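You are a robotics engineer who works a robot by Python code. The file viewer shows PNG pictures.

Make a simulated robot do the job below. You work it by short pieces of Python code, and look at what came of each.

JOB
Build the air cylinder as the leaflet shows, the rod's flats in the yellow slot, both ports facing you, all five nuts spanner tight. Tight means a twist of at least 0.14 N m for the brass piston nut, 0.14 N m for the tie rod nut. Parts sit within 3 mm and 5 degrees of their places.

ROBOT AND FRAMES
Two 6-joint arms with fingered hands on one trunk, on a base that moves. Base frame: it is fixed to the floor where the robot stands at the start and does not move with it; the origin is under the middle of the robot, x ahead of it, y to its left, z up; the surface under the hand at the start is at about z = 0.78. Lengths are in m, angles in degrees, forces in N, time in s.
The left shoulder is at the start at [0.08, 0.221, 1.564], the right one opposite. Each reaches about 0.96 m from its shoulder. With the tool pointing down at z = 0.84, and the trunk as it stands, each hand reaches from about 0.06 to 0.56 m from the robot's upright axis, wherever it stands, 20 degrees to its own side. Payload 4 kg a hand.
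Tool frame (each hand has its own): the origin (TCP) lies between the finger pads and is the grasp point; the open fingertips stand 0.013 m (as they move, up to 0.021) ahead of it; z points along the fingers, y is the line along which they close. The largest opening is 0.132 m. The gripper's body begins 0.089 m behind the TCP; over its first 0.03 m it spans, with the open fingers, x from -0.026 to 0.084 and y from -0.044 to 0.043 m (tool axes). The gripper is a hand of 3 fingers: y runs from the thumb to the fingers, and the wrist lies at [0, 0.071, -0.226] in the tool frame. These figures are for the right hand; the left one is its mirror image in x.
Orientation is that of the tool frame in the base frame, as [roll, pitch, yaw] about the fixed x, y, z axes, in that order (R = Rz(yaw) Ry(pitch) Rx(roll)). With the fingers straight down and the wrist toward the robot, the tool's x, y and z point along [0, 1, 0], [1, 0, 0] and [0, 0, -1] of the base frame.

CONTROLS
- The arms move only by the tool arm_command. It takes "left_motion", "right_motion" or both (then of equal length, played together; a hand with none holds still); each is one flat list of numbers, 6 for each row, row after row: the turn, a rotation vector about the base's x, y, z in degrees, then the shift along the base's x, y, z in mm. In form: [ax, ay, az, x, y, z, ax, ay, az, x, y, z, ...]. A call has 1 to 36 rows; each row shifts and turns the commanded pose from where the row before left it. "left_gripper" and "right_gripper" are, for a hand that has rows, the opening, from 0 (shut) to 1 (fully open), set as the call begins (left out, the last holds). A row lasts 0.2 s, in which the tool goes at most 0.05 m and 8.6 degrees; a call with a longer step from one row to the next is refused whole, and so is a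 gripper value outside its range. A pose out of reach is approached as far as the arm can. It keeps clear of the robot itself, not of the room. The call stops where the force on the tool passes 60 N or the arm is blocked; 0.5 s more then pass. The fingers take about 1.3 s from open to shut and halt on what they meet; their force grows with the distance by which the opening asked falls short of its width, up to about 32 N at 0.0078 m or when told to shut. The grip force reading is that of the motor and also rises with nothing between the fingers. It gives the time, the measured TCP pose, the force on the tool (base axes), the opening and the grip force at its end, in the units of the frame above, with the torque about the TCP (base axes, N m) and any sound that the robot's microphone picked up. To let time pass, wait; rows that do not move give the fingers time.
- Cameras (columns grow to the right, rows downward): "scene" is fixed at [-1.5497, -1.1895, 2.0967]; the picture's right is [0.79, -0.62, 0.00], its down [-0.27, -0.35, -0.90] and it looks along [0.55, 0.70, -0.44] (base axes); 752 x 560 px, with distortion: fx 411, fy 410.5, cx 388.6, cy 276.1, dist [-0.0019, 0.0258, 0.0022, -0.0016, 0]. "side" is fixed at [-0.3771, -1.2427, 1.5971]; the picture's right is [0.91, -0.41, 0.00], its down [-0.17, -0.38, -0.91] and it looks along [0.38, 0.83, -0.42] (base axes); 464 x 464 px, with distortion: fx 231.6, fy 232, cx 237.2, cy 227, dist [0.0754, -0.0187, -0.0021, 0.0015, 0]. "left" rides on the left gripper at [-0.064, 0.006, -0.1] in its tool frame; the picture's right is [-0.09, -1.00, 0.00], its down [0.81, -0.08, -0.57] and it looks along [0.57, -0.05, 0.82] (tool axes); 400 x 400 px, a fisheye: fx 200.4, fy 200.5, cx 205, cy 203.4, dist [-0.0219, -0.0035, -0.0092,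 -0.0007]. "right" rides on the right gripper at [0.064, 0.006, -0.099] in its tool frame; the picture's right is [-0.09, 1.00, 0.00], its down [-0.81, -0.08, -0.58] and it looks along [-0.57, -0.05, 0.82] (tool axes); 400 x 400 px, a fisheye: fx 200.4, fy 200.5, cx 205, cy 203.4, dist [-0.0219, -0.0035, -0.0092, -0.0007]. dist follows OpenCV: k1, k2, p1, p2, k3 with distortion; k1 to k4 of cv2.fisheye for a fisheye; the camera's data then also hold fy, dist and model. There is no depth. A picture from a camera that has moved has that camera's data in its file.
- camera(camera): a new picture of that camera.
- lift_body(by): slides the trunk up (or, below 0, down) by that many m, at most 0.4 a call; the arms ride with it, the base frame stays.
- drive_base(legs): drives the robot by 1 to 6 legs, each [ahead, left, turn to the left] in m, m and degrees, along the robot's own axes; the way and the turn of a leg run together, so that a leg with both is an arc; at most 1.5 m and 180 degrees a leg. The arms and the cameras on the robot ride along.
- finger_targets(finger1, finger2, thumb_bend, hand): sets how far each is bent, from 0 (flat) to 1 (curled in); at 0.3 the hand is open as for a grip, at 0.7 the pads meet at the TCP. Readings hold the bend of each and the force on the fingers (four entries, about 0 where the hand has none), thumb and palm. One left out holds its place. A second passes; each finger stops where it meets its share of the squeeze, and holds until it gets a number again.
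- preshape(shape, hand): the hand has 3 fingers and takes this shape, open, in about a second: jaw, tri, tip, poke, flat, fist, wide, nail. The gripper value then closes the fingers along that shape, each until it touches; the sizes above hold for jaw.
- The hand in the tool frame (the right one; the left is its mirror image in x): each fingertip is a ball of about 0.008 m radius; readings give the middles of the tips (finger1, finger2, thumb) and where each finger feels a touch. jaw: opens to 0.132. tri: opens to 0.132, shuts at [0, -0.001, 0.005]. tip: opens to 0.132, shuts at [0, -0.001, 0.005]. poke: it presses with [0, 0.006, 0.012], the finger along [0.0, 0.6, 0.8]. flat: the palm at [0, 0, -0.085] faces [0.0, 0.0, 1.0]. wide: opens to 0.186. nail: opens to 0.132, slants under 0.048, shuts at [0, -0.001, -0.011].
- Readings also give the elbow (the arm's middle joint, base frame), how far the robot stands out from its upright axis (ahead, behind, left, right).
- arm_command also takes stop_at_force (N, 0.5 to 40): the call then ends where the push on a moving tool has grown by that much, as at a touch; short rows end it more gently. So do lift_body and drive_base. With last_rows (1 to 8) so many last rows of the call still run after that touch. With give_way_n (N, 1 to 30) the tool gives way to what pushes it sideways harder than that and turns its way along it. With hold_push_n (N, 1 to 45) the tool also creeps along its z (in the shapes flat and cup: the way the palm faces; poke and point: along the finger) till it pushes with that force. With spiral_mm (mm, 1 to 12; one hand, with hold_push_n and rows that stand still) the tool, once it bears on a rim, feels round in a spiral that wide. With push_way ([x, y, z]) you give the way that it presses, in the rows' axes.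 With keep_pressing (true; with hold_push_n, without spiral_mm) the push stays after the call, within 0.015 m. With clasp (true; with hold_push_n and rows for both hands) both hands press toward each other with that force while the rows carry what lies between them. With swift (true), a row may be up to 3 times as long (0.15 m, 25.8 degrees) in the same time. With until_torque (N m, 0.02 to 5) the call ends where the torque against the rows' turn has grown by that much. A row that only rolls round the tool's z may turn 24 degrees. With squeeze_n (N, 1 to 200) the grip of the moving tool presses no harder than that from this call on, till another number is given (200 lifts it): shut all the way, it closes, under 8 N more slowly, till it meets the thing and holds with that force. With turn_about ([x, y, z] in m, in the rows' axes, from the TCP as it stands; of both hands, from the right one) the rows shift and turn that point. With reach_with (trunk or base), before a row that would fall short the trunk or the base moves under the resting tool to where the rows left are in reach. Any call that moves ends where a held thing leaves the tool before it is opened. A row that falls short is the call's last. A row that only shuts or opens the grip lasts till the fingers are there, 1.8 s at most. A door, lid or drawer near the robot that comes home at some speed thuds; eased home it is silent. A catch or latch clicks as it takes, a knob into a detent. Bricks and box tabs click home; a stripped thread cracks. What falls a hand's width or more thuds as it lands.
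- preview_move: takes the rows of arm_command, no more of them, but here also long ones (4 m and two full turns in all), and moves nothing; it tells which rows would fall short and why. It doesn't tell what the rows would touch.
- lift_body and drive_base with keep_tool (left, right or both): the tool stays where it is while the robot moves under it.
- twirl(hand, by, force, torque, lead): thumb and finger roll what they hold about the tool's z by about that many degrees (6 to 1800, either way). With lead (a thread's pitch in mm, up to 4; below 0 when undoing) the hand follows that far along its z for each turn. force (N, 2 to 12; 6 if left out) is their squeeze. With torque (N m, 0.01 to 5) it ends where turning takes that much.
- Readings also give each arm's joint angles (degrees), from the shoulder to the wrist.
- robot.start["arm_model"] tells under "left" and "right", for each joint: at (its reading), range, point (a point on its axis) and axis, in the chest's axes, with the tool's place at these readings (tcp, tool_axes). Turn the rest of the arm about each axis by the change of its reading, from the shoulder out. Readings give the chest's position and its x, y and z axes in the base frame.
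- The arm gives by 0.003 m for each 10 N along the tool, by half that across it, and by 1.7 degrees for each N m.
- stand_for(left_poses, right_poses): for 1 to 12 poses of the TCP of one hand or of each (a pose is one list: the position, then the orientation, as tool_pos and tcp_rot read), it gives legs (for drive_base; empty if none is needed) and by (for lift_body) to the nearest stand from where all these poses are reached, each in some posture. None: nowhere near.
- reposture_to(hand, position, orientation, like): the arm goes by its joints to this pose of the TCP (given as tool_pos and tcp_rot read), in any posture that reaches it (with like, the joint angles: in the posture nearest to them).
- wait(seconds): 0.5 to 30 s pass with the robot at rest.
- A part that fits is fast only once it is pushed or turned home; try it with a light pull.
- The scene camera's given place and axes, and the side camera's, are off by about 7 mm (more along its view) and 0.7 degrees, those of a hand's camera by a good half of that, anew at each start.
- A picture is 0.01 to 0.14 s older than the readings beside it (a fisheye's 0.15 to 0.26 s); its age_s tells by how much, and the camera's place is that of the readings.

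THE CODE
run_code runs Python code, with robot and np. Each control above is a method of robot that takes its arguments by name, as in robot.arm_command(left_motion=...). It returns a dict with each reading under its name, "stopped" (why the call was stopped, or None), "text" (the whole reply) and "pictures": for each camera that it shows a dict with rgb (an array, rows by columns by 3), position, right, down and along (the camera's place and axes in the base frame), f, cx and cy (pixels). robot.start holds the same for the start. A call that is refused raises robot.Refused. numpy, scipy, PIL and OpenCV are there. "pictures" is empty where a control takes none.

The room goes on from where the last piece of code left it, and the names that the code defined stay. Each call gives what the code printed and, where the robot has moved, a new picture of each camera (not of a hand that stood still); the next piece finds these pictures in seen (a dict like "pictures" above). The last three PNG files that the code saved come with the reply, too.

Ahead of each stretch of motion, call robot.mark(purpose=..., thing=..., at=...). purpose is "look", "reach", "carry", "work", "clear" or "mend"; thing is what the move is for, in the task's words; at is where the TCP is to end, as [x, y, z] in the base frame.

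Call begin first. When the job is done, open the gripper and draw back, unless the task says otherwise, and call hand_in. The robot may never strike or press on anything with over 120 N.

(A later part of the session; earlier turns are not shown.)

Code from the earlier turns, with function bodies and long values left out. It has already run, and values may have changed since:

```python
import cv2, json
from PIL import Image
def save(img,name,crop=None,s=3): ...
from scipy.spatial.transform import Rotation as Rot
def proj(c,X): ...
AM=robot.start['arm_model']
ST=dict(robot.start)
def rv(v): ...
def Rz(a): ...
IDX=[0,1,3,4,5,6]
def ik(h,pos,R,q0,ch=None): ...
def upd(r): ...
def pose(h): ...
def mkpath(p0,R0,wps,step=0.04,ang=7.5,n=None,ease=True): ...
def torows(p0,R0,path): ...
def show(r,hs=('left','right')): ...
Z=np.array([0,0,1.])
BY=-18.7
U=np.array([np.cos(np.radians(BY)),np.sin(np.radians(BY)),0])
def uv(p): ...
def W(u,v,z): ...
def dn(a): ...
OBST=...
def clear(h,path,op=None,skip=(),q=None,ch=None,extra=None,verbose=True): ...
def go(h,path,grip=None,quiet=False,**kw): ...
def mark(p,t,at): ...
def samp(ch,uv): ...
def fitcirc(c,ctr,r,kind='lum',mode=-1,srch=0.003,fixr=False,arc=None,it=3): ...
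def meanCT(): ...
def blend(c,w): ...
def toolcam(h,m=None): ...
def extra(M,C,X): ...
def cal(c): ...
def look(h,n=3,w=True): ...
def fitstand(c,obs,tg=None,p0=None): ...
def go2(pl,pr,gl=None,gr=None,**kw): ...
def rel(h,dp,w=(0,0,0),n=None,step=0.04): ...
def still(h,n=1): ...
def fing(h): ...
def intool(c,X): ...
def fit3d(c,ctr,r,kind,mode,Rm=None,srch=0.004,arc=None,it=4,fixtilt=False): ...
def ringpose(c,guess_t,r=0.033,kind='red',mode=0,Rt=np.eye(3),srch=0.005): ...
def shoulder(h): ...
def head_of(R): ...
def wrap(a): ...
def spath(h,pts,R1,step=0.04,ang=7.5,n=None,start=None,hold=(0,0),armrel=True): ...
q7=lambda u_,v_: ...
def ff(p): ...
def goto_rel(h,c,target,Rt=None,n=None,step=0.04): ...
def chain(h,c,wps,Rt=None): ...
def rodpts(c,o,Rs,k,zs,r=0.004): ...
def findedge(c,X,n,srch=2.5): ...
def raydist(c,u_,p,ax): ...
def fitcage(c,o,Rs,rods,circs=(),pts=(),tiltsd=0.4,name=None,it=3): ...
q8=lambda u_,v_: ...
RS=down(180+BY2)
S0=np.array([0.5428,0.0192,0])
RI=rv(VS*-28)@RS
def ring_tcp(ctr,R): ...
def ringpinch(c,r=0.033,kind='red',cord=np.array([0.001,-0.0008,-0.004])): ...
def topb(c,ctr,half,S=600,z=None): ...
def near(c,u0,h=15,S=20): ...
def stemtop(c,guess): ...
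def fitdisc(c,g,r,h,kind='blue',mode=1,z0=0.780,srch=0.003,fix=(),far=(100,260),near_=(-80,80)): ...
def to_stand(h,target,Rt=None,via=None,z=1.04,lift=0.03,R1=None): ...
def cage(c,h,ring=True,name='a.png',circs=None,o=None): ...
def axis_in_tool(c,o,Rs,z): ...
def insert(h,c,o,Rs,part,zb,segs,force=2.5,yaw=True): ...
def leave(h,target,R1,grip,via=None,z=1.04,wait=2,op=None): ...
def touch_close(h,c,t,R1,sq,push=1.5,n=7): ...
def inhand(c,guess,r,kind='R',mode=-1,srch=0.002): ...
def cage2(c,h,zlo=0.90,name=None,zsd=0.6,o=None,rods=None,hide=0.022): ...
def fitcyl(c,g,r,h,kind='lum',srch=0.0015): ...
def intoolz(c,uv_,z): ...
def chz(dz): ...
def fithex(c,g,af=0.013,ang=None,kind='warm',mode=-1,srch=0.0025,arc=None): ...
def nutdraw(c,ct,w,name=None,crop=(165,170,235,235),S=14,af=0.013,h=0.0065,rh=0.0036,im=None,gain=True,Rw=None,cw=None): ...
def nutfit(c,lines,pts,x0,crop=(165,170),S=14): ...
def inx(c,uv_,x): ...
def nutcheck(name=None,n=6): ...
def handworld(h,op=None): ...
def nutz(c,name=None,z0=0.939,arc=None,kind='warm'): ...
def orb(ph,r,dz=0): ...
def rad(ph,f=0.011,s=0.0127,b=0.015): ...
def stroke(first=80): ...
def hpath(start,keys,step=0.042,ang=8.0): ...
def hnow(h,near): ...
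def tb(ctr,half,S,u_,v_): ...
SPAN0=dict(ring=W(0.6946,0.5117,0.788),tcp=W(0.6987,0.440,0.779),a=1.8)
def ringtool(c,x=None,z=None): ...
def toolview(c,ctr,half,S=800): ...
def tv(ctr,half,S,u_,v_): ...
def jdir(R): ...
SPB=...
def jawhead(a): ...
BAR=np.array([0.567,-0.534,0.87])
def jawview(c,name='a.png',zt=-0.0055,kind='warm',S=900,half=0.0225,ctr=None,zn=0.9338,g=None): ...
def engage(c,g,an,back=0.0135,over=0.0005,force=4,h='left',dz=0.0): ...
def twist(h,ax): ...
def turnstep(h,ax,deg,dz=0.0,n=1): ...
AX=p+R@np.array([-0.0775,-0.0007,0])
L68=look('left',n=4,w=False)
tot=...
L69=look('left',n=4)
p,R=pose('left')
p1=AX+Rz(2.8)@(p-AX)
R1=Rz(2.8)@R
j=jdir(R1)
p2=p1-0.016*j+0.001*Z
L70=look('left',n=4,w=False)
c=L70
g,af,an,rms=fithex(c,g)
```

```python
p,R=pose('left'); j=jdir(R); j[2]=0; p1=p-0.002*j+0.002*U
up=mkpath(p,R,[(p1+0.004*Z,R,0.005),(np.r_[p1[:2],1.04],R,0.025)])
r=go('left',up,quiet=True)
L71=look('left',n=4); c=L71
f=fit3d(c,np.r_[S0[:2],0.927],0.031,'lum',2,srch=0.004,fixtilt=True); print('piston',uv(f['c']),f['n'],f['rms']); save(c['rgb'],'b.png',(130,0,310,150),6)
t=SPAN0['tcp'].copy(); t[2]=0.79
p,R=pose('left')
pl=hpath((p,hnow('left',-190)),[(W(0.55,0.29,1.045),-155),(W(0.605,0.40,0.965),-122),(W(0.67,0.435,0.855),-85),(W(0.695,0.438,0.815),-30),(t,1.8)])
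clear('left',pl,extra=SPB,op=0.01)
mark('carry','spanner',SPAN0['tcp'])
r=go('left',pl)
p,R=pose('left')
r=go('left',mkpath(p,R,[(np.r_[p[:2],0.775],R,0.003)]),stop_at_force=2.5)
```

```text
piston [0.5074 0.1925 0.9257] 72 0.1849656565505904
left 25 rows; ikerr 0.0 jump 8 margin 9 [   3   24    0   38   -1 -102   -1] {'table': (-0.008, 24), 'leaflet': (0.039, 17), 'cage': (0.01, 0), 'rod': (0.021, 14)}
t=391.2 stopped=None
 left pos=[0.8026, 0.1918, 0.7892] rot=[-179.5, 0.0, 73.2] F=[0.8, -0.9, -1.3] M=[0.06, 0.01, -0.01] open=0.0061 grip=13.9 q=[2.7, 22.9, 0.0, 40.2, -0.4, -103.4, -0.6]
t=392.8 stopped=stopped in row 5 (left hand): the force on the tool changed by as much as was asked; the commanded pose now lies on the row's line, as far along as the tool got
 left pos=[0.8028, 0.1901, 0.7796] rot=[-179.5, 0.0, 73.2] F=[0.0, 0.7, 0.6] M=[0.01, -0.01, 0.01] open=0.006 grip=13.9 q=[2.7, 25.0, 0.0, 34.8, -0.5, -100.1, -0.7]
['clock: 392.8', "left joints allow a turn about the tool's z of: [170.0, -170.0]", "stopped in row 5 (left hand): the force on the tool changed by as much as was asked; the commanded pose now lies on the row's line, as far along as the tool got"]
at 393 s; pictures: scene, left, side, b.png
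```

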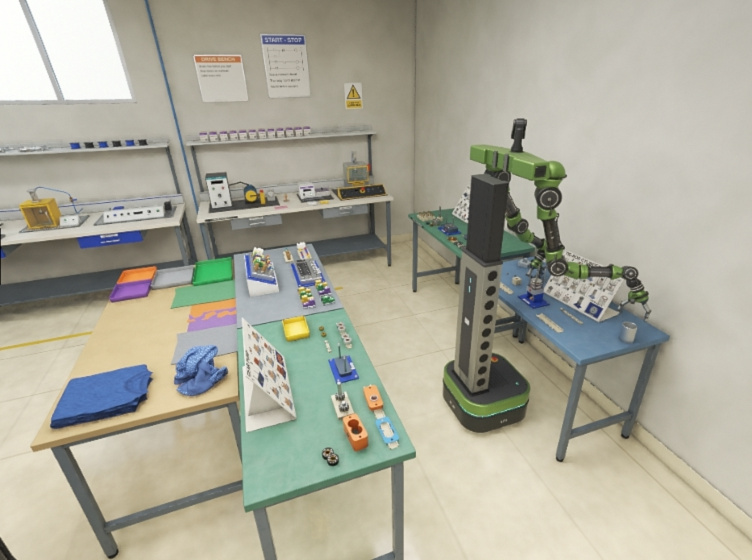

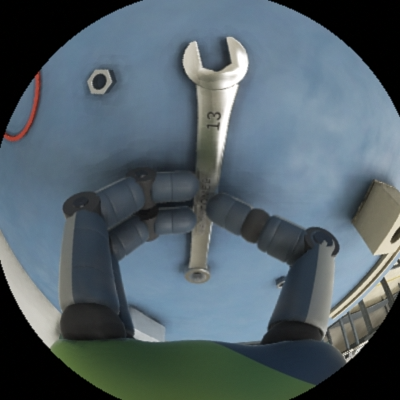

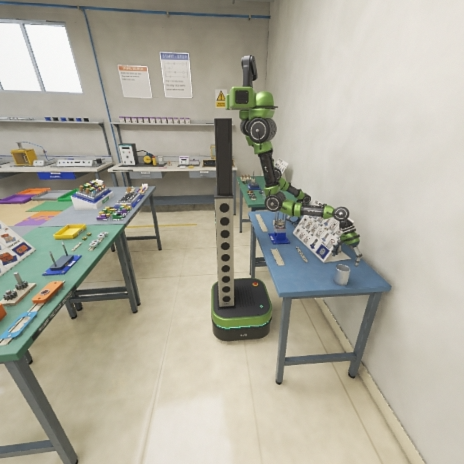

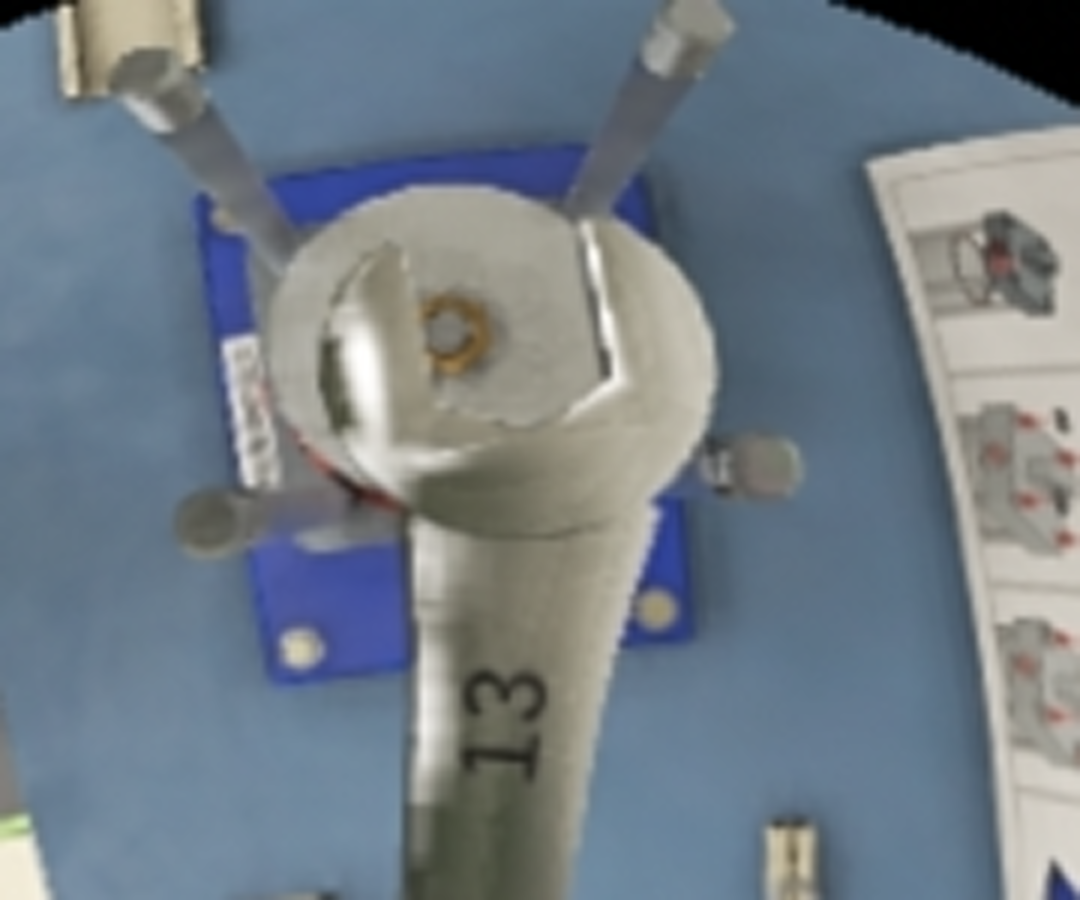

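```python
import inspect
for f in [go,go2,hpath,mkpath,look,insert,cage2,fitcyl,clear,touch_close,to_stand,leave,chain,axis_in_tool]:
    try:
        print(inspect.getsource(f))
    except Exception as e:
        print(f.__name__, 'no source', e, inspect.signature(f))
show()
```

```text
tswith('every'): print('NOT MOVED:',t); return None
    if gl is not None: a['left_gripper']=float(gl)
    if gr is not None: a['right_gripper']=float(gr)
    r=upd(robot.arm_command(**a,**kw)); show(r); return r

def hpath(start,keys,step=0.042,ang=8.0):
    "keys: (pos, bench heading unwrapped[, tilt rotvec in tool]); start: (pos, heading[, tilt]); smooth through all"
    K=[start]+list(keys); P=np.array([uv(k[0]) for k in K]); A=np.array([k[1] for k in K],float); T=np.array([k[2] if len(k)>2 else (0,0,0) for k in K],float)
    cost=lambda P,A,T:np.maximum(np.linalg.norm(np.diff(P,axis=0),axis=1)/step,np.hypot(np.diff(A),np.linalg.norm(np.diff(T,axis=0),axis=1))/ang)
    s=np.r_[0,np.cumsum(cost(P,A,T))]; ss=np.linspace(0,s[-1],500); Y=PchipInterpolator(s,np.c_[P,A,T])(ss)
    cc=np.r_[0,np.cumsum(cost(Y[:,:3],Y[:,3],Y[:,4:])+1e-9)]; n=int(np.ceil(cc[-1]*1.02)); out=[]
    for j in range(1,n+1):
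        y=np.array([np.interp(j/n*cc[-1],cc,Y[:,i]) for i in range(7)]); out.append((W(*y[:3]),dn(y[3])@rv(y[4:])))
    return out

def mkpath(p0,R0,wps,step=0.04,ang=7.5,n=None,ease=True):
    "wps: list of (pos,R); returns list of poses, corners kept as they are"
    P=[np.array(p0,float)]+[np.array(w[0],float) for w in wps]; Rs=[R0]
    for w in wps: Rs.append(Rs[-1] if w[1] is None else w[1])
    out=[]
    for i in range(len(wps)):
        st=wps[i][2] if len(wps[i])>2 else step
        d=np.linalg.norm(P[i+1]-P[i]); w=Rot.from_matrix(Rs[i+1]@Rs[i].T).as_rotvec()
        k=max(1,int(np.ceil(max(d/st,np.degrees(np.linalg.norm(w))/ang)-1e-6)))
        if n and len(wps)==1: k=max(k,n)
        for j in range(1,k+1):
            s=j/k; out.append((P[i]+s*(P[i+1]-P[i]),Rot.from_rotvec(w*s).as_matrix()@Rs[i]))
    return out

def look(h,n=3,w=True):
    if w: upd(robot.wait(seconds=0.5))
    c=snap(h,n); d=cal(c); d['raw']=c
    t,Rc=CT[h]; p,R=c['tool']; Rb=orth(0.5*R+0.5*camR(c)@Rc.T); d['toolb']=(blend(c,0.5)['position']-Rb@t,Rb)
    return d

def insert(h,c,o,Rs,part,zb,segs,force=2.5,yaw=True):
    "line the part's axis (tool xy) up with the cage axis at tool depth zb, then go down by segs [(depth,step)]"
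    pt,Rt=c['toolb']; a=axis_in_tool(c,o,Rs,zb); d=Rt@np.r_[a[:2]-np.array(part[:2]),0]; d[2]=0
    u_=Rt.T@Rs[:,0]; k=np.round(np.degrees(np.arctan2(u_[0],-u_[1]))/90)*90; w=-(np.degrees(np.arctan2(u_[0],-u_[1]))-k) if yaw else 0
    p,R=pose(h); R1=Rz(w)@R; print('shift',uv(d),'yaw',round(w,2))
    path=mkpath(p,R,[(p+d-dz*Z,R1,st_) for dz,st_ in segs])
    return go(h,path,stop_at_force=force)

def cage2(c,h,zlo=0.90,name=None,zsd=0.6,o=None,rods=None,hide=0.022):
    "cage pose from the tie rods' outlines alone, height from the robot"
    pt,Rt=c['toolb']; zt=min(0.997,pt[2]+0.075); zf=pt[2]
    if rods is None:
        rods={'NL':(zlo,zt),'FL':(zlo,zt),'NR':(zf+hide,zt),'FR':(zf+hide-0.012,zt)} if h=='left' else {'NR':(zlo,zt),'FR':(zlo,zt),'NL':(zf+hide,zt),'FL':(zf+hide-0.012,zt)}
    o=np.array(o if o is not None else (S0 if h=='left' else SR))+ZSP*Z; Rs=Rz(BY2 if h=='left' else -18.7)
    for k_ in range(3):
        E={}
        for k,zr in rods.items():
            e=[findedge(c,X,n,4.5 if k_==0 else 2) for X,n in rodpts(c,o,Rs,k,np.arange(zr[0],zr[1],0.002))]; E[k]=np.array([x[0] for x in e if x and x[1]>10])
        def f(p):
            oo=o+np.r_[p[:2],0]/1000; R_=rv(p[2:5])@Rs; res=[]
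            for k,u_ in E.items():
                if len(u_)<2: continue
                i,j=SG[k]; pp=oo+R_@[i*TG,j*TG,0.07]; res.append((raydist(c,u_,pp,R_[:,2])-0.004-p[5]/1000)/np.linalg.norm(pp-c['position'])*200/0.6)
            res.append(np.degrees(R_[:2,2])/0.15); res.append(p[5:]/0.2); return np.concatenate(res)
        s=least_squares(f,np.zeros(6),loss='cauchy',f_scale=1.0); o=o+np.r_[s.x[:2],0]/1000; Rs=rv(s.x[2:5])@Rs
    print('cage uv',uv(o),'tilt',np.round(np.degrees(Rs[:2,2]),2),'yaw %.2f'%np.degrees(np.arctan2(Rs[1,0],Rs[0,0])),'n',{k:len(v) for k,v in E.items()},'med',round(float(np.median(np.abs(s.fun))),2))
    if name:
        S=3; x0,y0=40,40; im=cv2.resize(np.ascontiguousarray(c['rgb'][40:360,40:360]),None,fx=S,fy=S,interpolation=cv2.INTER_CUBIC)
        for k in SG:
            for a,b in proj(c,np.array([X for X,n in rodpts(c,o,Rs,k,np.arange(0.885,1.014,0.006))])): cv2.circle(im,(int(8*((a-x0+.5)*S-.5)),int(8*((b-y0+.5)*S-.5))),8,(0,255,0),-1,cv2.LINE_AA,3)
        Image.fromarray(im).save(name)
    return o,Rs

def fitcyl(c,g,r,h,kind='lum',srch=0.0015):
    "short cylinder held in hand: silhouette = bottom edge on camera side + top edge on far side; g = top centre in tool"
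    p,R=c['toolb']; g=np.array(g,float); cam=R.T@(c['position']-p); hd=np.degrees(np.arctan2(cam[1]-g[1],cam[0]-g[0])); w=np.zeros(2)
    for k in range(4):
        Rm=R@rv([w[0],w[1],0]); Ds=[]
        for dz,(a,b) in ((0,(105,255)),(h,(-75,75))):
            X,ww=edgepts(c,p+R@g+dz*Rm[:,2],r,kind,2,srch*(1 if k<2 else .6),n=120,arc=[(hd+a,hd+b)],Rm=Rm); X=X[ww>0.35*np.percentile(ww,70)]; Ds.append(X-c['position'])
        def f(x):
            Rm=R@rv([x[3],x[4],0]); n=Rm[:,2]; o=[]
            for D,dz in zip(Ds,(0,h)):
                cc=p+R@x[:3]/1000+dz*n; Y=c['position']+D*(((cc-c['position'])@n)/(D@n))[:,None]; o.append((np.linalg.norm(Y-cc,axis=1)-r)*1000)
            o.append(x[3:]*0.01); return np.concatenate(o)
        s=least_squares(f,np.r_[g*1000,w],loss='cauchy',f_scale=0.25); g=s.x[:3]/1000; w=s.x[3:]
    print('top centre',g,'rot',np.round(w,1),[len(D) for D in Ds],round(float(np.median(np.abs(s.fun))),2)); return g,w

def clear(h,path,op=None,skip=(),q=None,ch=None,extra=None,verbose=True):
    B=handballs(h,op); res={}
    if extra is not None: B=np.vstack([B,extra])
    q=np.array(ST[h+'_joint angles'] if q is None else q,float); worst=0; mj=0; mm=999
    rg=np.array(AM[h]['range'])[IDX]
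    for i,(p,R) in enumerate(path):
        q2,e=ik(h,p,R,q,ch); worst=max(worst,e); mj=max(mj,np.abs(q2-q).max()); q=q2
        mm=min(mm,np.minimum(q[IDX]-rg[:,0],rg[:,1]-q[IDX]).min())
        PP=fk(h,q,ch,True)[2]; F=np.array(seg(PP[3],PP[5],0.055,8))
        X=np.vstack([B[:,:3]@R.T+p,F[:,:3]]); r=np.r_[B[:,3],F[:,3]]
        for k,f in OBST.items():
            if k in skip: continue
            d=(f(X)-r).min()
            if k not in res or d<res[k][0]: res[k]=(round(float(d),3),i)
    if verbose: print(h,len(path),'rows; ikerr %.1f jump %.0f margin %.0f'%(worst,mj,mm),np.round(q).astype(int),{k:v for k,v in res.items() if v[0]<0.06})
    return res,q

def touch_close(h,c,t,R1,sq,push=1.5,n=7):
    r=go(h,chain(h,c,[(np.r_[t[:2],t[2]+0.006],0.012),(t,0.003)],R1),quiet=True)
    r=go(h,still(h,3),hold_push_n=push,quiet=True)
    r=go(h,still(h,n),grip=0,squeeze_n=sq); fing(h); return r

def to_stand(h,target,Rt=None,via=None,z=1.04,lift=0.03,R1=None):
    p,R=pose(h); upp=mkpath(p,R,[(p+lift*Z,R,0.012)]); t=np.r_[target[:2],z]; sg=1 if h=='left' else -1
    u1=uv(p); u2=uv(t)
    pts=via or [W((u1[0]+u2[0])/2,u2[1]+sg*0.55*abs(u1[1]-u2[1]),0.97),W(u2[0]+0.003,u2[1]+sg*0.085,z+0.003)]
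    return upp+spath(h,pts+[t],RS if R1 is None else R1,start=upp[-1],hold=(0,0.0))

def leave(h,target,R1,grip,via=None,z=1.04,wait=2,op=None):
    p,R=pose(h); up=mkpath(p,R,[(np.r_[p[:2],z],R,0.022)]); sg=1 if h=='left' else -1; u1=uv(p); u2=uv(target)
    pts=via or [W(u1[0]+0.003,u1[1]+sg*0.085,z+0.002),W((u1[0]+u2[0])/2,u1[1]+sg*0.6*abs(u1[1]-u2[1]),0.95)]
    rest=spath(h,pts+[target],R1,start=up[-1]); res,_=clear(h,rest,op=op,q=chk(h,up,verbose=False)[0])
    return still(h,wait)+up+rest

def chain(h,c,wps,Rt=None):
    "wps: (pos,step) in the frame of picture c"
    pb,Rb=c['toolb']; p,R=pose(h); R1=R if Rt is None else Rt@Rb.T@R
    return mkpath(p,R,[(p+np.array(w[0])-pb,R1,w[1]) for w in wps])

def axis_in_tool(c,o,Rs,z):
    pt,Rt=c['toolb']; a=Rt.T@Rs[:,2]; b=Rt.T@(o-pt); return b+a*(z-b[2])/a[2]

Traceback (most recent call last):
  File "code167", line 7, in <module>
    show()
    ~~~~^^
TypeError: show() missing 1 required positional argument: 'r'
at 393 s; pictures: none, as the robot has not moved
```

```python
c=look('right',w=False); cB=c
save(c['rgb'],'r.png',2) if False else Image.fromarray(cv2.resize(np.ascontiguousarray(c['rgb']),None,fx=2,fy=2,interpolation=cv2.INTER_CUBIC)).save('r.png')
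print(c['toolb'][0],pose('right')[0])
```

```text
[ 0.5683 -0.5338  0.9293] [ 0.5672 -0.5352  0.9286]
at 393 s; pictures: r.png
```

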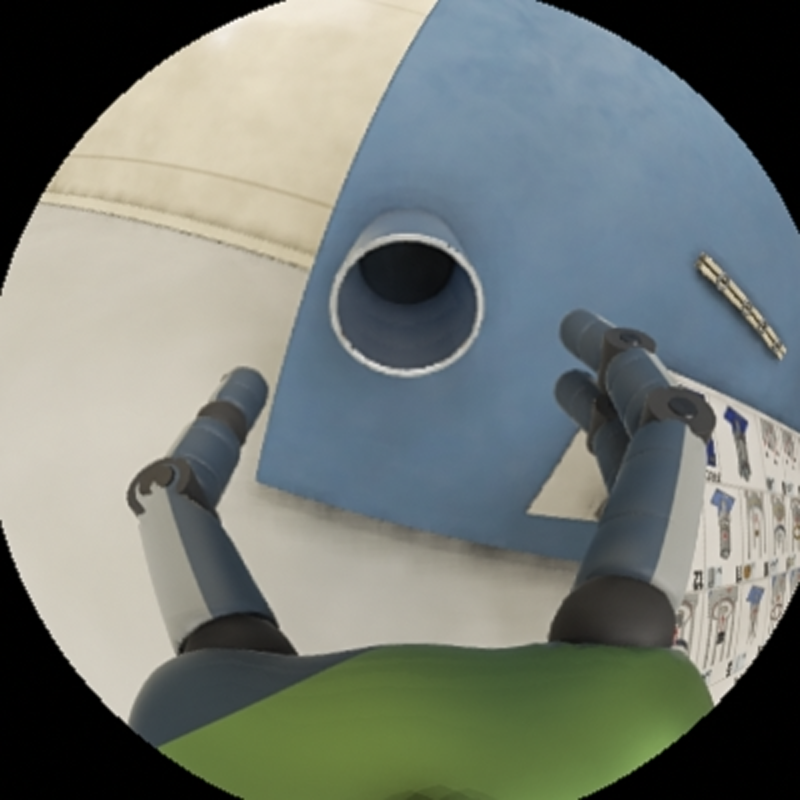

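```python
c=cB
for z in (0.865,0.870,0.875,0.88):
    fo=fitcirc(c,np.r_[BAR[:2],z],0.035,'lum',-1,0.004); fi=fitcirc(c,fo['c'],fo['r']-0.003,'lum',1,0.002)
    print(z,fo['c'],round(fo['r'],4),fo['rms'],fo['n'],'| in',fi['c'],round(fi['r'],4),fi['rms'])
print(c['position'])
S=5; x0,y0=150,90
im=cv2.resize(np.ascontiguousarray(c['rgb'][y0:y0+110,x0:x0+110]),None,fx=8,fy=8,interpolation=cv2.INTER_CUBIC)
fo=fitcirc(c,np.r_[BAR[:2],0.87],0.035,'lum',-1,0.004)
th=np.linspace(0,2*np.pi,60)
for z,r,col in ((0.87,fo['r'],(255,0,0)),(0.78,fo['r'],(0,255,0)),(0.78,0.0315,(255,255,0))):
    for a,b in proj(c,np.c_[fo['c'][0]+r*np.cos(th),fo['c'][1]+r*np.sin(th),z+0*th]): cv2.circle(im,(int((a-x0+.5)*8),int((b-y0+.5)*8)),2,col,-1)
Image.fromarray(im).save('r.png')
```

```text
0.865 [ 0.5685 -0.5355  0.865 ] 0.0353 0.20373093347643423 70 | in [ 0.5684 -0.5352  0.865 ] 0.0321 0.1667187567378041
0.87 [ 0.5666 -0.5356  0.87  ] 0.0343 0.19839312805981085 70 | in [ 0.5665 -0.5354  0.87  ] 0.0312 0.16176585214666694
0.875 [ 0.5647 -0.5358  0.875 ] 0.0333 0.19305345219260833 70 | in [ 0.5645 -0.5355  0.875 ] 0.0302 0.157437369434554
0.88 [ 0.5627 -0.5359  0.88  ] 0.0322 0.1878467406057696 70 | in [ 0.5626 -0.5357  0.88  ] 0.0293 0.15310944698453122
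[ 0.5025 -0.5405  1.0359]
at 393 s; pictures: r.png
```

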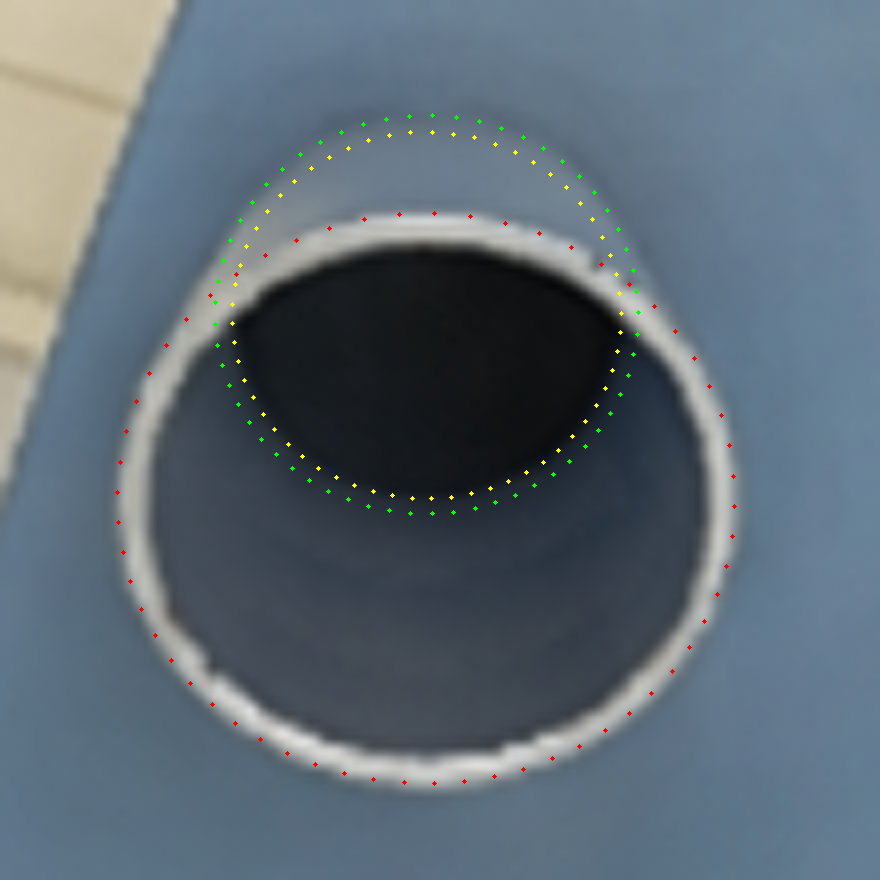

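```python
BAR=np.array([0.5666,-0.5355,0.870])
pb=np.r_[BAR[:2],0.854]
path=mkpath(*pose('right'),[(pb,dn(118),0.02)])
keys=[(np.r_[BAR[:2],0.90],118),(W(0.62,-0.22,0.99),135),(W(0.575,-0.05,1.085),160),(W(0.525,0.11,1.112),175),(W(0.5085,0.1945,1.112),180.3)]
path2=hpath((pb,118),keys)
BB=np.array([[0.025*np.cos(t),0.025*np.sin(t),z,0.0098] for t in np.arange(0,6.28,0.5) for z in (0.0,0.03,0.064)])
res,q=clear('right',path+path2,op=0.069,skip=('barrel',),extra=BB)
print(OBST.keys()); print(ST['chest position'] if 'chest position' in ST else [k for k in ST if 'chest' in k])
```

```text
right 21 rows; ikerr 0.0 jump 10 margin 1 [ -57  -11    0  138  -33 -101 -137] {'table': (0.0, 3), 'cage': (0.024, 19)}
dict_keys(['table', 'wall', 'green', 'leaflet', 'cage', 'rod', 'barrel', 'cap'])
[0.2747, 0.1147, 1.5351]
at 393 s; pictures: none, as the robot has not moved
```

```python
print(AM['right']['range'],IDX)
for dz in (0,0.025,0.05):
    for a in (180.3,90.3):
        for z in (1.10,1.112):
            keys=[(np.r_[BAR[:2],0.90],118),(W(0.62,-0.22,0.99),118+(a-118)*0.27),(W(0.575,-0.05,1.085),118+(a-118)*0.67),(W(0.525,0.11,z),118+(a-118)*0.92),(W(0.5085,0.1945,z),a)]
            print(dz,a,z,end=' '); res,q=clear('right',path+hpath((pb,118),keys),op=0.069,skip=('barrel','table'),extra=BB,ch=chz(dz))
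```

```text
[[-107.0, 107.0], [-66.0, 124.0], [0.0, 0.0], [2.0, 147.0], [-164.0, 164.0], [-115.0, 115.0], [-172.0, 172.0]] [0, 1, 3, 4, 5, 6]
0 180.3 1.1 right 21 rows; ikerr 0.0 jump 10 margin 2 [ -57  -12    0  137  -33  -99 -136] {'cage': (0.012, 19)}
0 180.3 1.112 right 21 rows; ikerr 0.0 jump 10 margin 1 [ -57  -11    0  138  -33 -101 -137] {'cage': (0.024, 19)}
0 90.3 1.1 right 21 rows; ikerr 94.8 jump 10 margin 0 [ -50  -19    0  136  -30 -115  -61] {'cage': (0.012, 19)}
0 90.3 1.112 right 21 rows; ikerr 99.0 jump 10 margin 0 [ -50  -19    0  138  -30 -115  -61] {'cage': (0.024, 19)}
0.025 180.3 1.1 right 21 rows; ikerr 0.0 jump 11 margin 5 [ -57  -14    0  134  -33  -95 -133] {'cage': (0.012, 19)}
0.025 180.3 1.112 right 21 rows; ikerr 0.0 jump 11 margin 4 [ -57  -13    0  136  -33  -97 -134] {'cage': (0.024, 19)}
0.025 90.3 1.1 right 21 rows; ikerr 86.1 jump 10 margin 0 [ -50  -18    0  132  -29 -115  -59] {'cage': (0.012, 19)}
0.025 90.3 1.112 right 21 rows; ikerr 90.3 jump 10 margin 0 [ -50  -18    0  134  -29 -115  -60] {'cage': (0.024, 19)}
0.05 180.3 1.1 right 21 rows; ikerr 0.0 jump 15 margin 8 [ -57  -16    0  131  -33  -91 -131] {'cage': (0.012, 19)}
0.05 180.3 1.112 right 21 rows; ikerr 0.0 jump 15 margin 7 [ -57  -15    0  133  -33  -93 -132] {'cage': (0.024, 19)}
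0.05 90.3 1.1 right 21 rows; ikerr 77.3 jump 15 margin 0 [ -50  -17    0  128  -29 -115  -57] {'cage': (0.012, 19)}
0.05 90.3 1.112 right 21 rows; ikerr 81.5 jump 15 margin 0 [ -50  -17    0  130  -29 -115  -58] {'cage': (0.024, 19)}
at 393 s; pictures: none, as the robot has not moved
```

```python
def qs(h,path,ch=None,q=None):
    q=np.array(ST[h+'_joint angles'] if q is None else q,float); out=[]
    for p,R in path:
        q,e=ik(h,p,R,q,ch); out.append(np.r_[q,e])
    return np.array(out)
keysB=[(np.r_[BAR[:2],0.90],118),(W(0.655,-0.20,0.97),133),(W(0.61,-0.03,1.05),156),(W(0.55,0.11,1.106),173),(W(0.5085,0.1945,1.108),180.3)]
P=path+hpath((pb,118),keysB)
print(np.round(qs('right',P)).astype(int))
res,q=clear('right',P,op=0.069,skip=('barrel','table'),extra=BB)
print(robot.preview_move(right_motion=torows(*pose('right'),P))['text'])
```

```text
[[  32   10    0   80  -22  -56 -144    0]
 [  32   11    0   76  -23  -53 -142    0]
 [  32   11    0   72  -24  -50 -140    0]
 [  32   12    0   68  -26  -47 -138    0]
 [  32   11    0   77  -23  -54 -142    0]
 [  31    7    0   87  -21  -59 -146    0]
 [  29    2    0   96  -19  -62 -149    0]
 [  25   -3    0  103  -18  -64 -151    0]
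 [  22   -7    0  110  -17  -66 -153    0]
 [  17  -11    0  116  -17  -69 -154    0]
 [  12  -13    0  121  -17  -72 -155    0]
 [   6  -15    0  126  -17  -74 -155    0]
 [   0  -17    0  130  -18  -77 -154    0]
 [  -8  -18    0  134  -19  -80 -153    0]
 [ -15  -18    0  137  -21  -84 -151    0]
 [ -23  -18    0  140  -23  -88 -149    0]
 [ -32  -17    0  142  -25  -92 -147    0]
 [ -41  -16    0  141  -28  -95 -143    0]
 [ -50  -14    0  140  -31  -98 -140    0]
 [ -57  -11    0  138  -33 -100 -137    0]]
right 20 rows; ikerr 0.0 jump 10 margin 5 [ -57  -11    0  138  -33 -100 -137] {'cage': (0.02, 18)}
every row is in reach
right fingertips at the last pose, as now bent (base frame): [[0.485, 0.03, 1.103], [0.493, 0.053, 1.104], [0.6, 0.004, 1.105]]
at 393 s; pictures: scene, side
```

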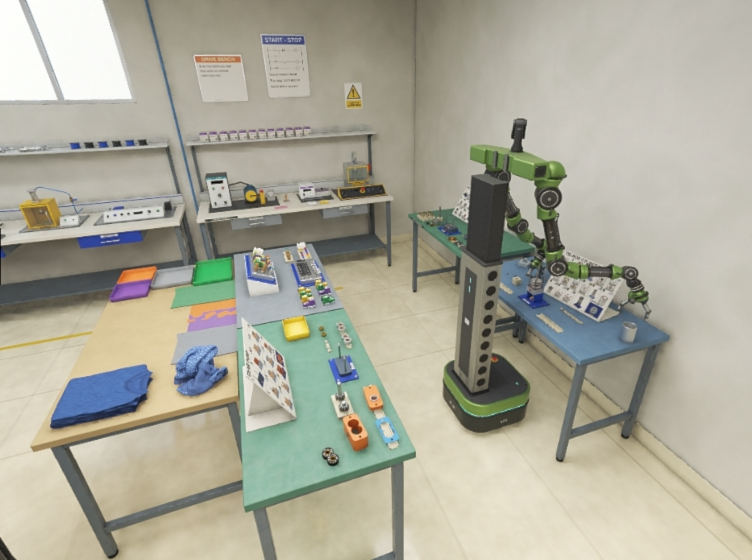

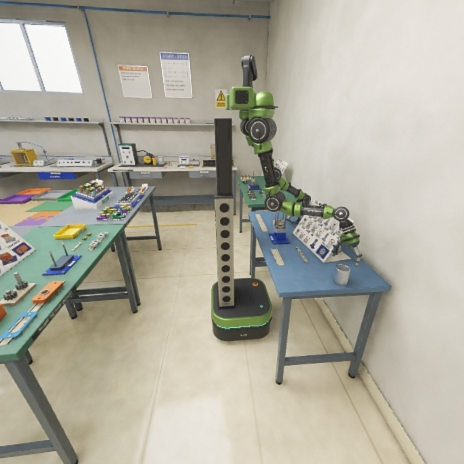

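```python
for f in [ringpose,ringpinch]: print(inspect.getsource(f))
print('RI',np.round(RI,3), np.round(Rot.from_matrix(RS.T@RI).as_rotvec(degrees=True),1))
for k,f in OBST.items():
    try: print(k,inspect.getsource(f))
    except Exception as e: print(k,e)
OR2=np.array([0.9159,0.0775,0.782]); print(uv(OR2))
q0=np.array(ST['left_joint angles'],float)
for dz in (-0.05,-0.10,-0.14):
  for a in (60,30,0,-30,-60,-90,-120,-150):
    for sg in (1,-1):
        R=dn(a); t=OR2+sg*0.033*R[:,1]; t[2]=0.779
        pp=hpath((pose('left')[0]+0.03*Z,1.8),[(t+0.03*Z,a),(t,a)])
        Q=qs('left',pp,chz(dz)); 
        if Q[-1,-1]>1: continue
        res,q=clear('left',pp[-2:],op=0.016,skip=('table','barrel'),ch=chz(dz),q=Q[-2,:7],verbose=False)
        print(dz,a,sg,np.round(q).astype(int),{k:v[0] for k,v in res.items() if v[0]<0.06})
```

```text
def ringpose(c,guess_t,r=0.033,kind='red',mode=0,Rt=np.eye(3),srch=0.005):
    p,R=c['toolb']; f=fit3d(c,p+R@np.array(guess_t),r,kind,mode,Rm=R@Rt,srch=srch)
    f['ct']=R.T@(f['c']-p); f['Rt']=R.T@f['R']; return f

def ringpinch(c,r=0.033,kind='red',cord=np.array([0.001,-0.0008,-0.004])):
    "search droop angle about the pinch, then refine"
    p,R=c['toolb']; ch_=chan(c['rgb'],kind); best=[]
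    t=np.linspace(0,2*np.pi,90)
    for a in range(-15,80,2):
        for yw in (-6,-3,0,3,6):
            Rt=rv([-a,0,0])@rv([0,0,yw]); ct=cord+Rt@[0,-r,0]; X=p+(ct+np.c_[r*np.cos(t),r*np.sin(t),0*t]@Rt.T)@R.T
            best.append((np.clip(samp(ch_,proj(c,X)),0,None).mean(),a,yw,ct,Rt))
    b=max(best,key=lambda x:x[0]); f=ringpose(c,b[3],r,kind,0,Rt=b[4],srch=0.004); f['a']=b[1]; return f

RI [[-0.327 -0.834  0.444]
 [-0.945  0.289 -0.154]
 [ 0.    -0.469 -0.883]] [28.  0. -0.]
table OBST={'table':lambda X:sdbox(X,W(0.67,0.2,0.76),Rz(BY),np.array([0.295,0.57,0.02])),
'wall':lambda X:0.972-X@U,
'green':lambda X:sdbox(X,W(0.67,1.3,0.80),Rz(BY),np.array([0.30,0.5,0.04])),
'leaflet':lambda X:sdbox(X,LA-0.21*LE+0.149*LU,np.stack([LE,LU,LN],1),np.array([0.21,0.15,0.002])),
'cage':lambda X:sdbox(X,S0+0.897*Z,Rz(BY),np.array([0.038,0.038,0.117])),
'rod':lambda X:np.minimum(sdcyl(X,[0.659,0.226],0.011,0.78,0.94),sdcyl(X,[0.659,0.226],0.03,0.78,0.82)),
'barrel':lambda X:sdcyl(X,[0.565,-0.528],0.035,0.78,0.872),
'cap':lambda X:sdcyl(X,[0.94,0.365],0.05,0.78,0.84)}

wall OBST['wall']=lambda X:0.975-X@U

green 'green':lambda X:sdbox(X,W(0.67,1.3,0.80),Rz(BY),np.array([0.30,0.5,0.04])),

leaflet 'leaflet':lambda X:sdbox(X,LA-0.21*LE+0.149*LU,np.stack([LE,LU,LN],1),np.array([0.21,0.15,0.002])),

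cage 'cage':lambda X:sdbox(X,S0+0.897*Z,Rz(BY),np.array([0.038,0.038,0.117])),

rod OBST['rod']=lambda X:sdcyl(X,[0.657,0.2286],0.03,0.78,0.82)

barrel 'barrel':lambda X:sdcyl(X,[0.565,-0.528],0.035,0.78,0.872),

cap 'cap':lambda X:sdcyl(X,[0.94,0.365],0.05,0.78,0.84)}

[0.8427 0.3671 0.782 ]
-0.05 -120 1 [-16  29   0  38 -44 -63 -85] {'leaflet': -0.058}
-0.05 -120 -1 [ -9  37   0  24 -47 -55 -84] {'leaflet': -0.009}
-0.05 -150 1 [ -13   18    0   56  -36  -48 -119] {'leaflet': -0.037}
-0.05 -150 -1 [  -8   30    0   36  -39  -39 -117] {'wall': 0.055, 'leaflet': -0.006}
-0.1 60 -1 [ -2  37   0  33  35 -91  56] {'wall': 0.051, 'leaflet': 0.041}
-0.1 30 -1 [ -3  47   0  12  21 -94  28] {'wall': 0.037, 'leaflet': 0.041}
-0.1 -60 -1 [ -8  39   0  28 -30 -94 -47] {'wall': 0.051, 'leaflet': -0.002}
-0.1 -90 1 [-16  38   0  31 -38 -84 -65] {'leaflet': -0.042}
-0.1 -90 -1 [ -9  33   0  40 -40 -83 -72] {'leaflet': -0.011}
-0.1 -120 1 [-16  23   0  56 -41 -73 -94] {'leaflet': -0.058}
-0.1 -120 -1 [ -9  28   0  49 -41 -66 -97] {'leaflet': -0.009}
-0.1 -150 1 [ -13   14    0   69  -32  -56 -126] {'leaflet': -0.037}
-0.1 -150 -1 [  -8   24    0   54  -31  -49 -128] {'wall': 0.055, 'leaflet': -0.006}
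at 393 s; pictures: none, as the robot has not moved
```

```python
def reachscan(h,t,R,dz,seed,op=0.016,skip=('table','barrel'),extra=None):
    q,e=ik(h,t,R,np.array(seed,float),chz(dz))
    for _ in range(3): q,e=ik(h,t,R,q,chz(dz))
    if e>1: return None
    res,q=clear(h,[(t,R)],op=op,skip=skip,ch=chz(dz),q=q,verbose=False,extra=extra)
    return np.round(q).astype(int),{k:v[0] for k,v in res.items() if v[0]<0.06}
for dz in (-0.08,-0.11,-0.14,-0.17):
  for a in (150,120,90,60,30,0,-30,-60):
    for sg in (1,-1):
        R=dn(a); t=OR2+sg*0.033*R[:,1]; t[2]=0.779
        r=reachscan('left',t,R,dz,[-5,30,0,45,35*np.sin(np.radians(a)),-80,a])
        if r: print(dz,a,sg,*r)
```

```text
-0.08 150 1 [  0  13   0  67  26 -47 138] {}
-0.08 150 -1 [ -3  25   0  50  26 -41 139] {'wall': 0.055, 'leaflet': 0.037}
-0.08 120 1 [  5  21   0  56  40 -64 101] {}
-0.08 120 -1 [ -2  28   0  44  41 -56 103] {'wall': 0.041, 'leaflet': 0.052}
-0.08 90 1 [  6  35   0  33  41 -77  71] {'wall': 0.046}
-0.08 90 -1 [ -1  34   0  35  42 -73  77] {'wall': 0.046, 'leaflet': 0.057}
-0.08 60 -1 [ -2  45   0  12  35 -81  49] {'wall': 0.051, 'leaflet': 0.055}
-0.11 150 1 [  0  12   0  74  24 -52 141] {}
-0.11 150 -1 [ -3  23   0  58  23 -47 143] {'wall': 0.055, 'leaflet': 0.037}
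-0.11 120 1 [  5  19   0  64  39 -68 105] {}
-0.11 120 -1 [ -2  26   0  54  38 -62 109] {'wall': 0.041, 'leaflet': 0.052}
-0.11 90 1 [  6  31   0  46  40 -83  77] {'wall': 0.046}
-0.11 90 -1 [ -1  30   0  47  41 -79  82] {'wall': 0.046, 'leaflet': 0.057}
-0.11 60 -1 [ -2  35   0  37  35 -94  57] {'wall': 0.051, 'leaflet': 0.053}
-0.11 30 -1 [  -3   41    0   27   21 -102   31] {'wall': 0.037, 'leaflet': 0.041}
-0.11 0 -1 [  -5   46    0   17    3 -103    4] {'wall': 0.032, 'leaflet': 0.027}
-0.11 -30 -1 [  -7   43    0   23  -15 -103  -22] {'wall': 0.037, 'leaflet': 0.01}
-0.11 -60 -1 [ -8  37   0  34 -30 -98 -49] {'wall': 0.051, 'leaflet': -0.001}
-0.14 150 1 [  0  11   0  80  23 -57 143] {}
-0.14 150 -1 [ -3  22   0  65  21 -52 146] {'wall': 0.055, 'leaflet': 0.037}
-0.14 120 1 [  5  18   0  70  38 -73 109] {}
-0.14 120 -1 [ -2  24   0  61  37 -67 113] {'wall': 0.041, 'leaflet': 0.053}
-0.14 90 1 [  6  29   0  54  40 -88  81] {'wall': 0.046}
-0.14 90 -1 [ -1  28   0  55  40 -84  87] {'wall': 0.046, 'leaflet': 0.058}
-0.14 60 1 [  4  44   0  28  32 -95  52] {'wall': 0.018}
-0.14 60 -1 [  -2   32    0   48   35 -100   62] {'wall': 0.051, 'leaflet': 0.054}
-0.14 30 -1 [  -3   36    0   41   22 -111   35] {'wall': 0.037, 'leaflet': 0.041}
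-0.14 -30 -1 [  -7   37    0   40  -16 -114  -25] {'wall': 0.037, 'leaflet': 0.009}
-0.14 -60 -1 [  -8   34    0   45  -31 -104  -53] {'wall': 0.051, 'leaflet': -0.0}
-0.17 150 1 [  0  11   0  85  22 -62 145] {}
-0.17 150 -1 [ -3  21   0  71  20 -57 148] {'wall': 0.055, 'leaflet': 0.037}
-0.17 120 1 [  5  18   0  76  37 -77 112] {}
-0.17 120 -1 [ -2  23   0  68  35 -71 116] {'wall': 0.041, 'leaflet': 0.053}
-0.17 90 1 [  6  27   0  61  40 -93  85] {'wall': 0.046}
-0.17 90 -1 [ -1  27   0  62  40 -88  90] {'wall': 0.046, 'leaflet': 0.059}
-0.17 60 1 [   4   39    0   41   33 -103   57] {'wall': 0.018}
-0.17 60 -1 [  -2   31    0   56   36 -105   66] {'wall': 0.051, 'leaflet': 0.054}
-0.17 -60 1 [ -13   45    0   31  -29 -104  -47] {'wall': 0.018, 'leaflet': -0.036}
-0.17 -60 -1 [  -8   32    0   54  -32 -110  -56] {'wall': 0.051, 'leaflet': 0.001}
at 393 s; pictures: none, as the robot has not moved
```

```python
for dz in (0,-0.02,-0.04):
  for a in (160,150,135,120,105):
        R=dn(a); t=OR2+0.033*R[:,1]; t[2]=0.778
        r=reachscan('left',t,R,dz,[-5,30,0,45,35*np.sin(np.radians(a)),-80,a])
        if r: print(dz,a,*r)
for dz in (0,-0.04):
  for tilt in (0,28,-28):
    for z in (0.98,1.05):
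        R=dn(90)@rv([tilt,0,0]); t=W(0.5077,0.1918+0.033,z)
        print(dz,tilt,z,reachscan('left',t,R,dz,[-20,-5,0,120,35,-85,135],skip=('table','barrel','cage')))
        R=dn(-180)@rv([tilt,0,0]); t=W(0.5077-0.033,0.1918,z)
        print('     neg',reachscan('left',t,R,dz,[-40,-5,0,120,-35,-85,-135],skip=('table','barrel','cage')))
```

```text
0 160 [ -2  20   0  43  27 -26 142] {'leaflet': 0.05}
0 150 [  0  21   0  40  39 -31 122] {}
0 135 [  3  27   0  31  49 -39  98] {}
-0.02 160 [ -2  17   0  51  23 -31 146] {'leaflet': 0.05}
-0.02 150 [  0  18   0  49  34 -36 128] {}
-0.02 135 [  3  22   0  42  43 -44 106] {}
-0.02 120 [  5  29   0  31  48 -52  87] {}
-0.04 160 [ -2  15   0  58  20 -36 149] {'leaflet': 0.05}
-0.04 150 [  0  16   0  56  30 -40 132] {}
-0.04 135 [  3  20   0  50  40 -48 111] {}
-0.04 120 [  5  25   0  41  44 -56  93] {}
-0.04 105 [  6  34   0  26  46 -62  76] {'wall': 0.059}
0 0 0.98 (array([-30, -21,   0, 123,  34, -81, 121]), {})
     neg (array([ -65,  -20,    0,  122,  -36,  -84, -117]), {})
0 0 1.05 (array([-30, -19,   0, 133,  34, -91, 128]), {})
     neg (array([ -65,  -18,    0,  132,  -36,  -94, -124]), {})
0 28 0.98 (array([ -6, -26,   0, 116,  68, -84,  93]), {})
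     neg (array([-88, -24,   0, 115, -68, -89, -92]), {})
0 28 1.05 (array([ -6, -26,   0, 128,  67, -89, 103]), {})
     neg (array([ -88,  -24,    0,  127,  -68,  -93, -103]), {})
0 -28 0.98 (array([-48, -10,   0, 115,   8, -96, 140]), {})
     neg (array([ -46,  -10,    0,  115,   -9,  -97, -136]), {})
0 -28 1.05 (array([ -48,   -7,    0,  124,    8, -108,  142]), {})
     neg (array([ -46,   -7,    0,  124,   -9, -109, -138]), {})
-0.04 0 0.98 (array([-30, -20,   0, 129,  34, -87, 125]), {})
     neg (array([ -65,  -19,    0,  128,  -36,  -90, -121]), {})
-0.04 0 1.05 (array([-30, -16,   0, 138,  34, -98, 132]), {})
     neg (array([ -65,  -15,    0,  138,  -36, -101, -129]), {})
-0.04 28 0.98 (array([ -6, -27,   0, 123,  67, -87,  99]), {})
     neg (array([-88, -24,   0, 122, -68, -91, -98]), {})
-0.04 28 1.05 (array([ -6, -25,   0, 134,  67, -91, 110]), {})
     neg (array([ -88,  -23,    0,  133,  -69,  -96, -109]), {})
-0.04 -28 0.98 (array([ -48,   -8,    0,  120,    8, -103,  141]), {})
     neg (array([ -46,   -8,    0,  120,   -9, -103, -137]), {})
-0.04 -28 1.05 None
     neg None
at 393 s; pictures: none, as the robot has not moved
```

```python
pl0=pose('left')[0]; a0=hnow('left',0)
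RO=dn(150); tO=OR2+0.033*RO[:,1]
upl=mkpath(*pose('left'),[(pl0+0.02*Z,None,0.01)])
PL=still('left',2)+upl+hpath((pl0+0.02*Z,a0),[(W(0.705,0.44,0.818),25),(W(0.735,0.435,0.835),75),(np.r_[tO[:2],0.825],150)])
res,q=clear('left',PL,op=0.026); print(np.round(qs('left',PL)).astype(int)[::3])
pb,Rb=cB['toolb']; pr,Rr=pose('right')
tB=np.r_[BAR[:2],0.855]+(pr-pb)
PR=mkpath(pr,Rr,[(np.r_[tB[:2],0.895],dn(118)@Rb.T@Rr,0.012),(tB,None,0.008)])
print(len(PL),len(PR),tB,robot.preview_move(left_motion=torows(*pose('left'),PL))['text'][:200])
```

```text
left 23 rows; ikerr 0.0 jump 11 margin 7 [  0  16   0  58  29 -41 133] {'table': (-0.019, 0), 'leaflet': (0.058, 22)}
[[   3   27    0   30   -1  -98   -1    0]
 [   3   23    0   42   -1 -105   -1    0]
 [   6   20    0   50   13 -108   19    0]
 [   9   19    0   54   25 -104   39    0]
 [  11   17    0   58   35  -95   58    0]
 [  10   15    0   61   40  -82   77    0]
 [   7   14    0   62   41  -65   97    0]
 [   2   15    0   60   34  -47  122    0]]
23 9 [ 0.5655 -0.5369  0.8543] every row is in reach
left fingertips at the last pose, as now bent (base frame): [[0.895, 0.119, 0.837], [0.877, 0.103, 0.837], [0.9, 0.095, 0.84]]
at 393 s; pictures: scene, side
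```

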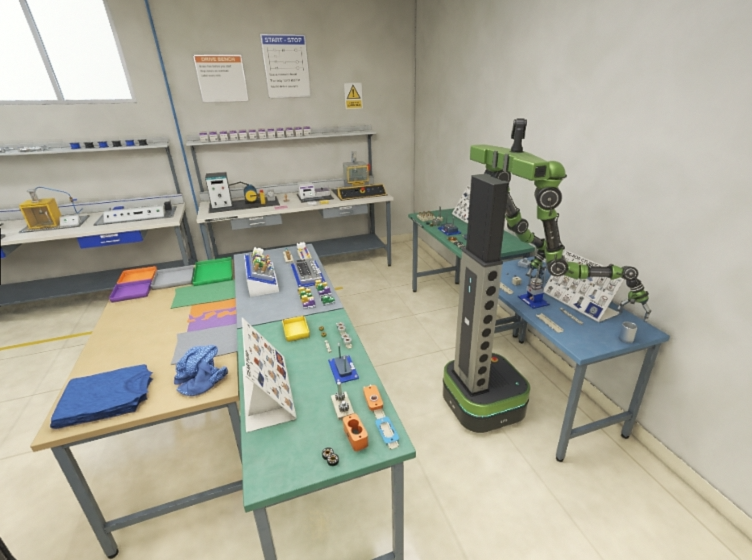

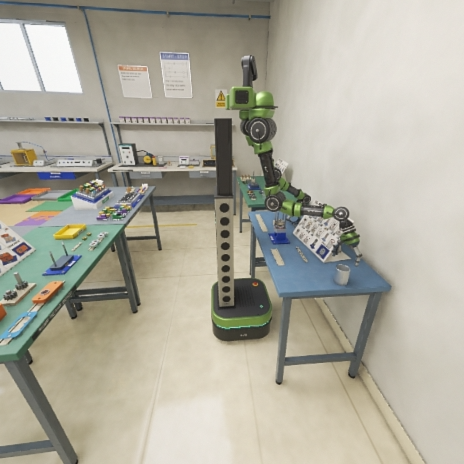

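```python
mark('reach','barrel',tB)
upd(robot.preshape(shape='jaw',hand='right'))
mark('clear','spanner (left hand lets go; right hand reaches for the barrel)',np.r_[tO[:2],0.825])
pr,Rr=pose('right')
PR=mkpath(pr,Rr,[(np.r_[tB[:2],0.895],PR[-1][1],0.008),(tB,None,0.005)])
r=go2(PL,PR,gl=0.026/0.132,gr=0.086/0.132,squeeze_n=200)
cB2=look('right'); cO=look('left',w=False)
save(cB2['rgb'],'r.png',s=2); save(cO['rgb'],'l.png',s=2); fing('right')
```

```text
t=399.0 stopped=None
 left pos=[0.8921, 0.1038, 0.8255] rot=[179.7, -0.1, -138.7] F=[0.3, 0.1, 0.4] M=[-0.02, 0.03, 0.0] open=0.0256 grip=0.1 q=[0.0, 14.7, 0.0, 59.6, 28.6, -42.0, 134.0]
 right pos=[0.565, -0.5356, 0.8556] rot=[179.8, 0.1, -170.4] F=[0.8, 0.0, 0.0] M=[-0.02, -0.02, 0.02] open=0.0869 grip=0.1 q=[33.0, 11.5, 0.0, 69.1, -24.6, -47.0, -139.8]
 tips [[0.0121, 0.0511, 0.0048], [-0.012, 0.0497, 0.0055], [-0.0001, -0.0526, 0.0037]] ff [0.1, 0.1, 0.0, 0.0, 0.0, 0.1] bend [0.44, 0.44, 0.44] {'right_touch': [[0.0079, 0.0249, -0.0018], [-0.0072, 0.0242, -0.0018], [0.003, -0.0285, -0.0031]]}
at 399 s; pictures: scene, right, left, side, r.png, l.png
```

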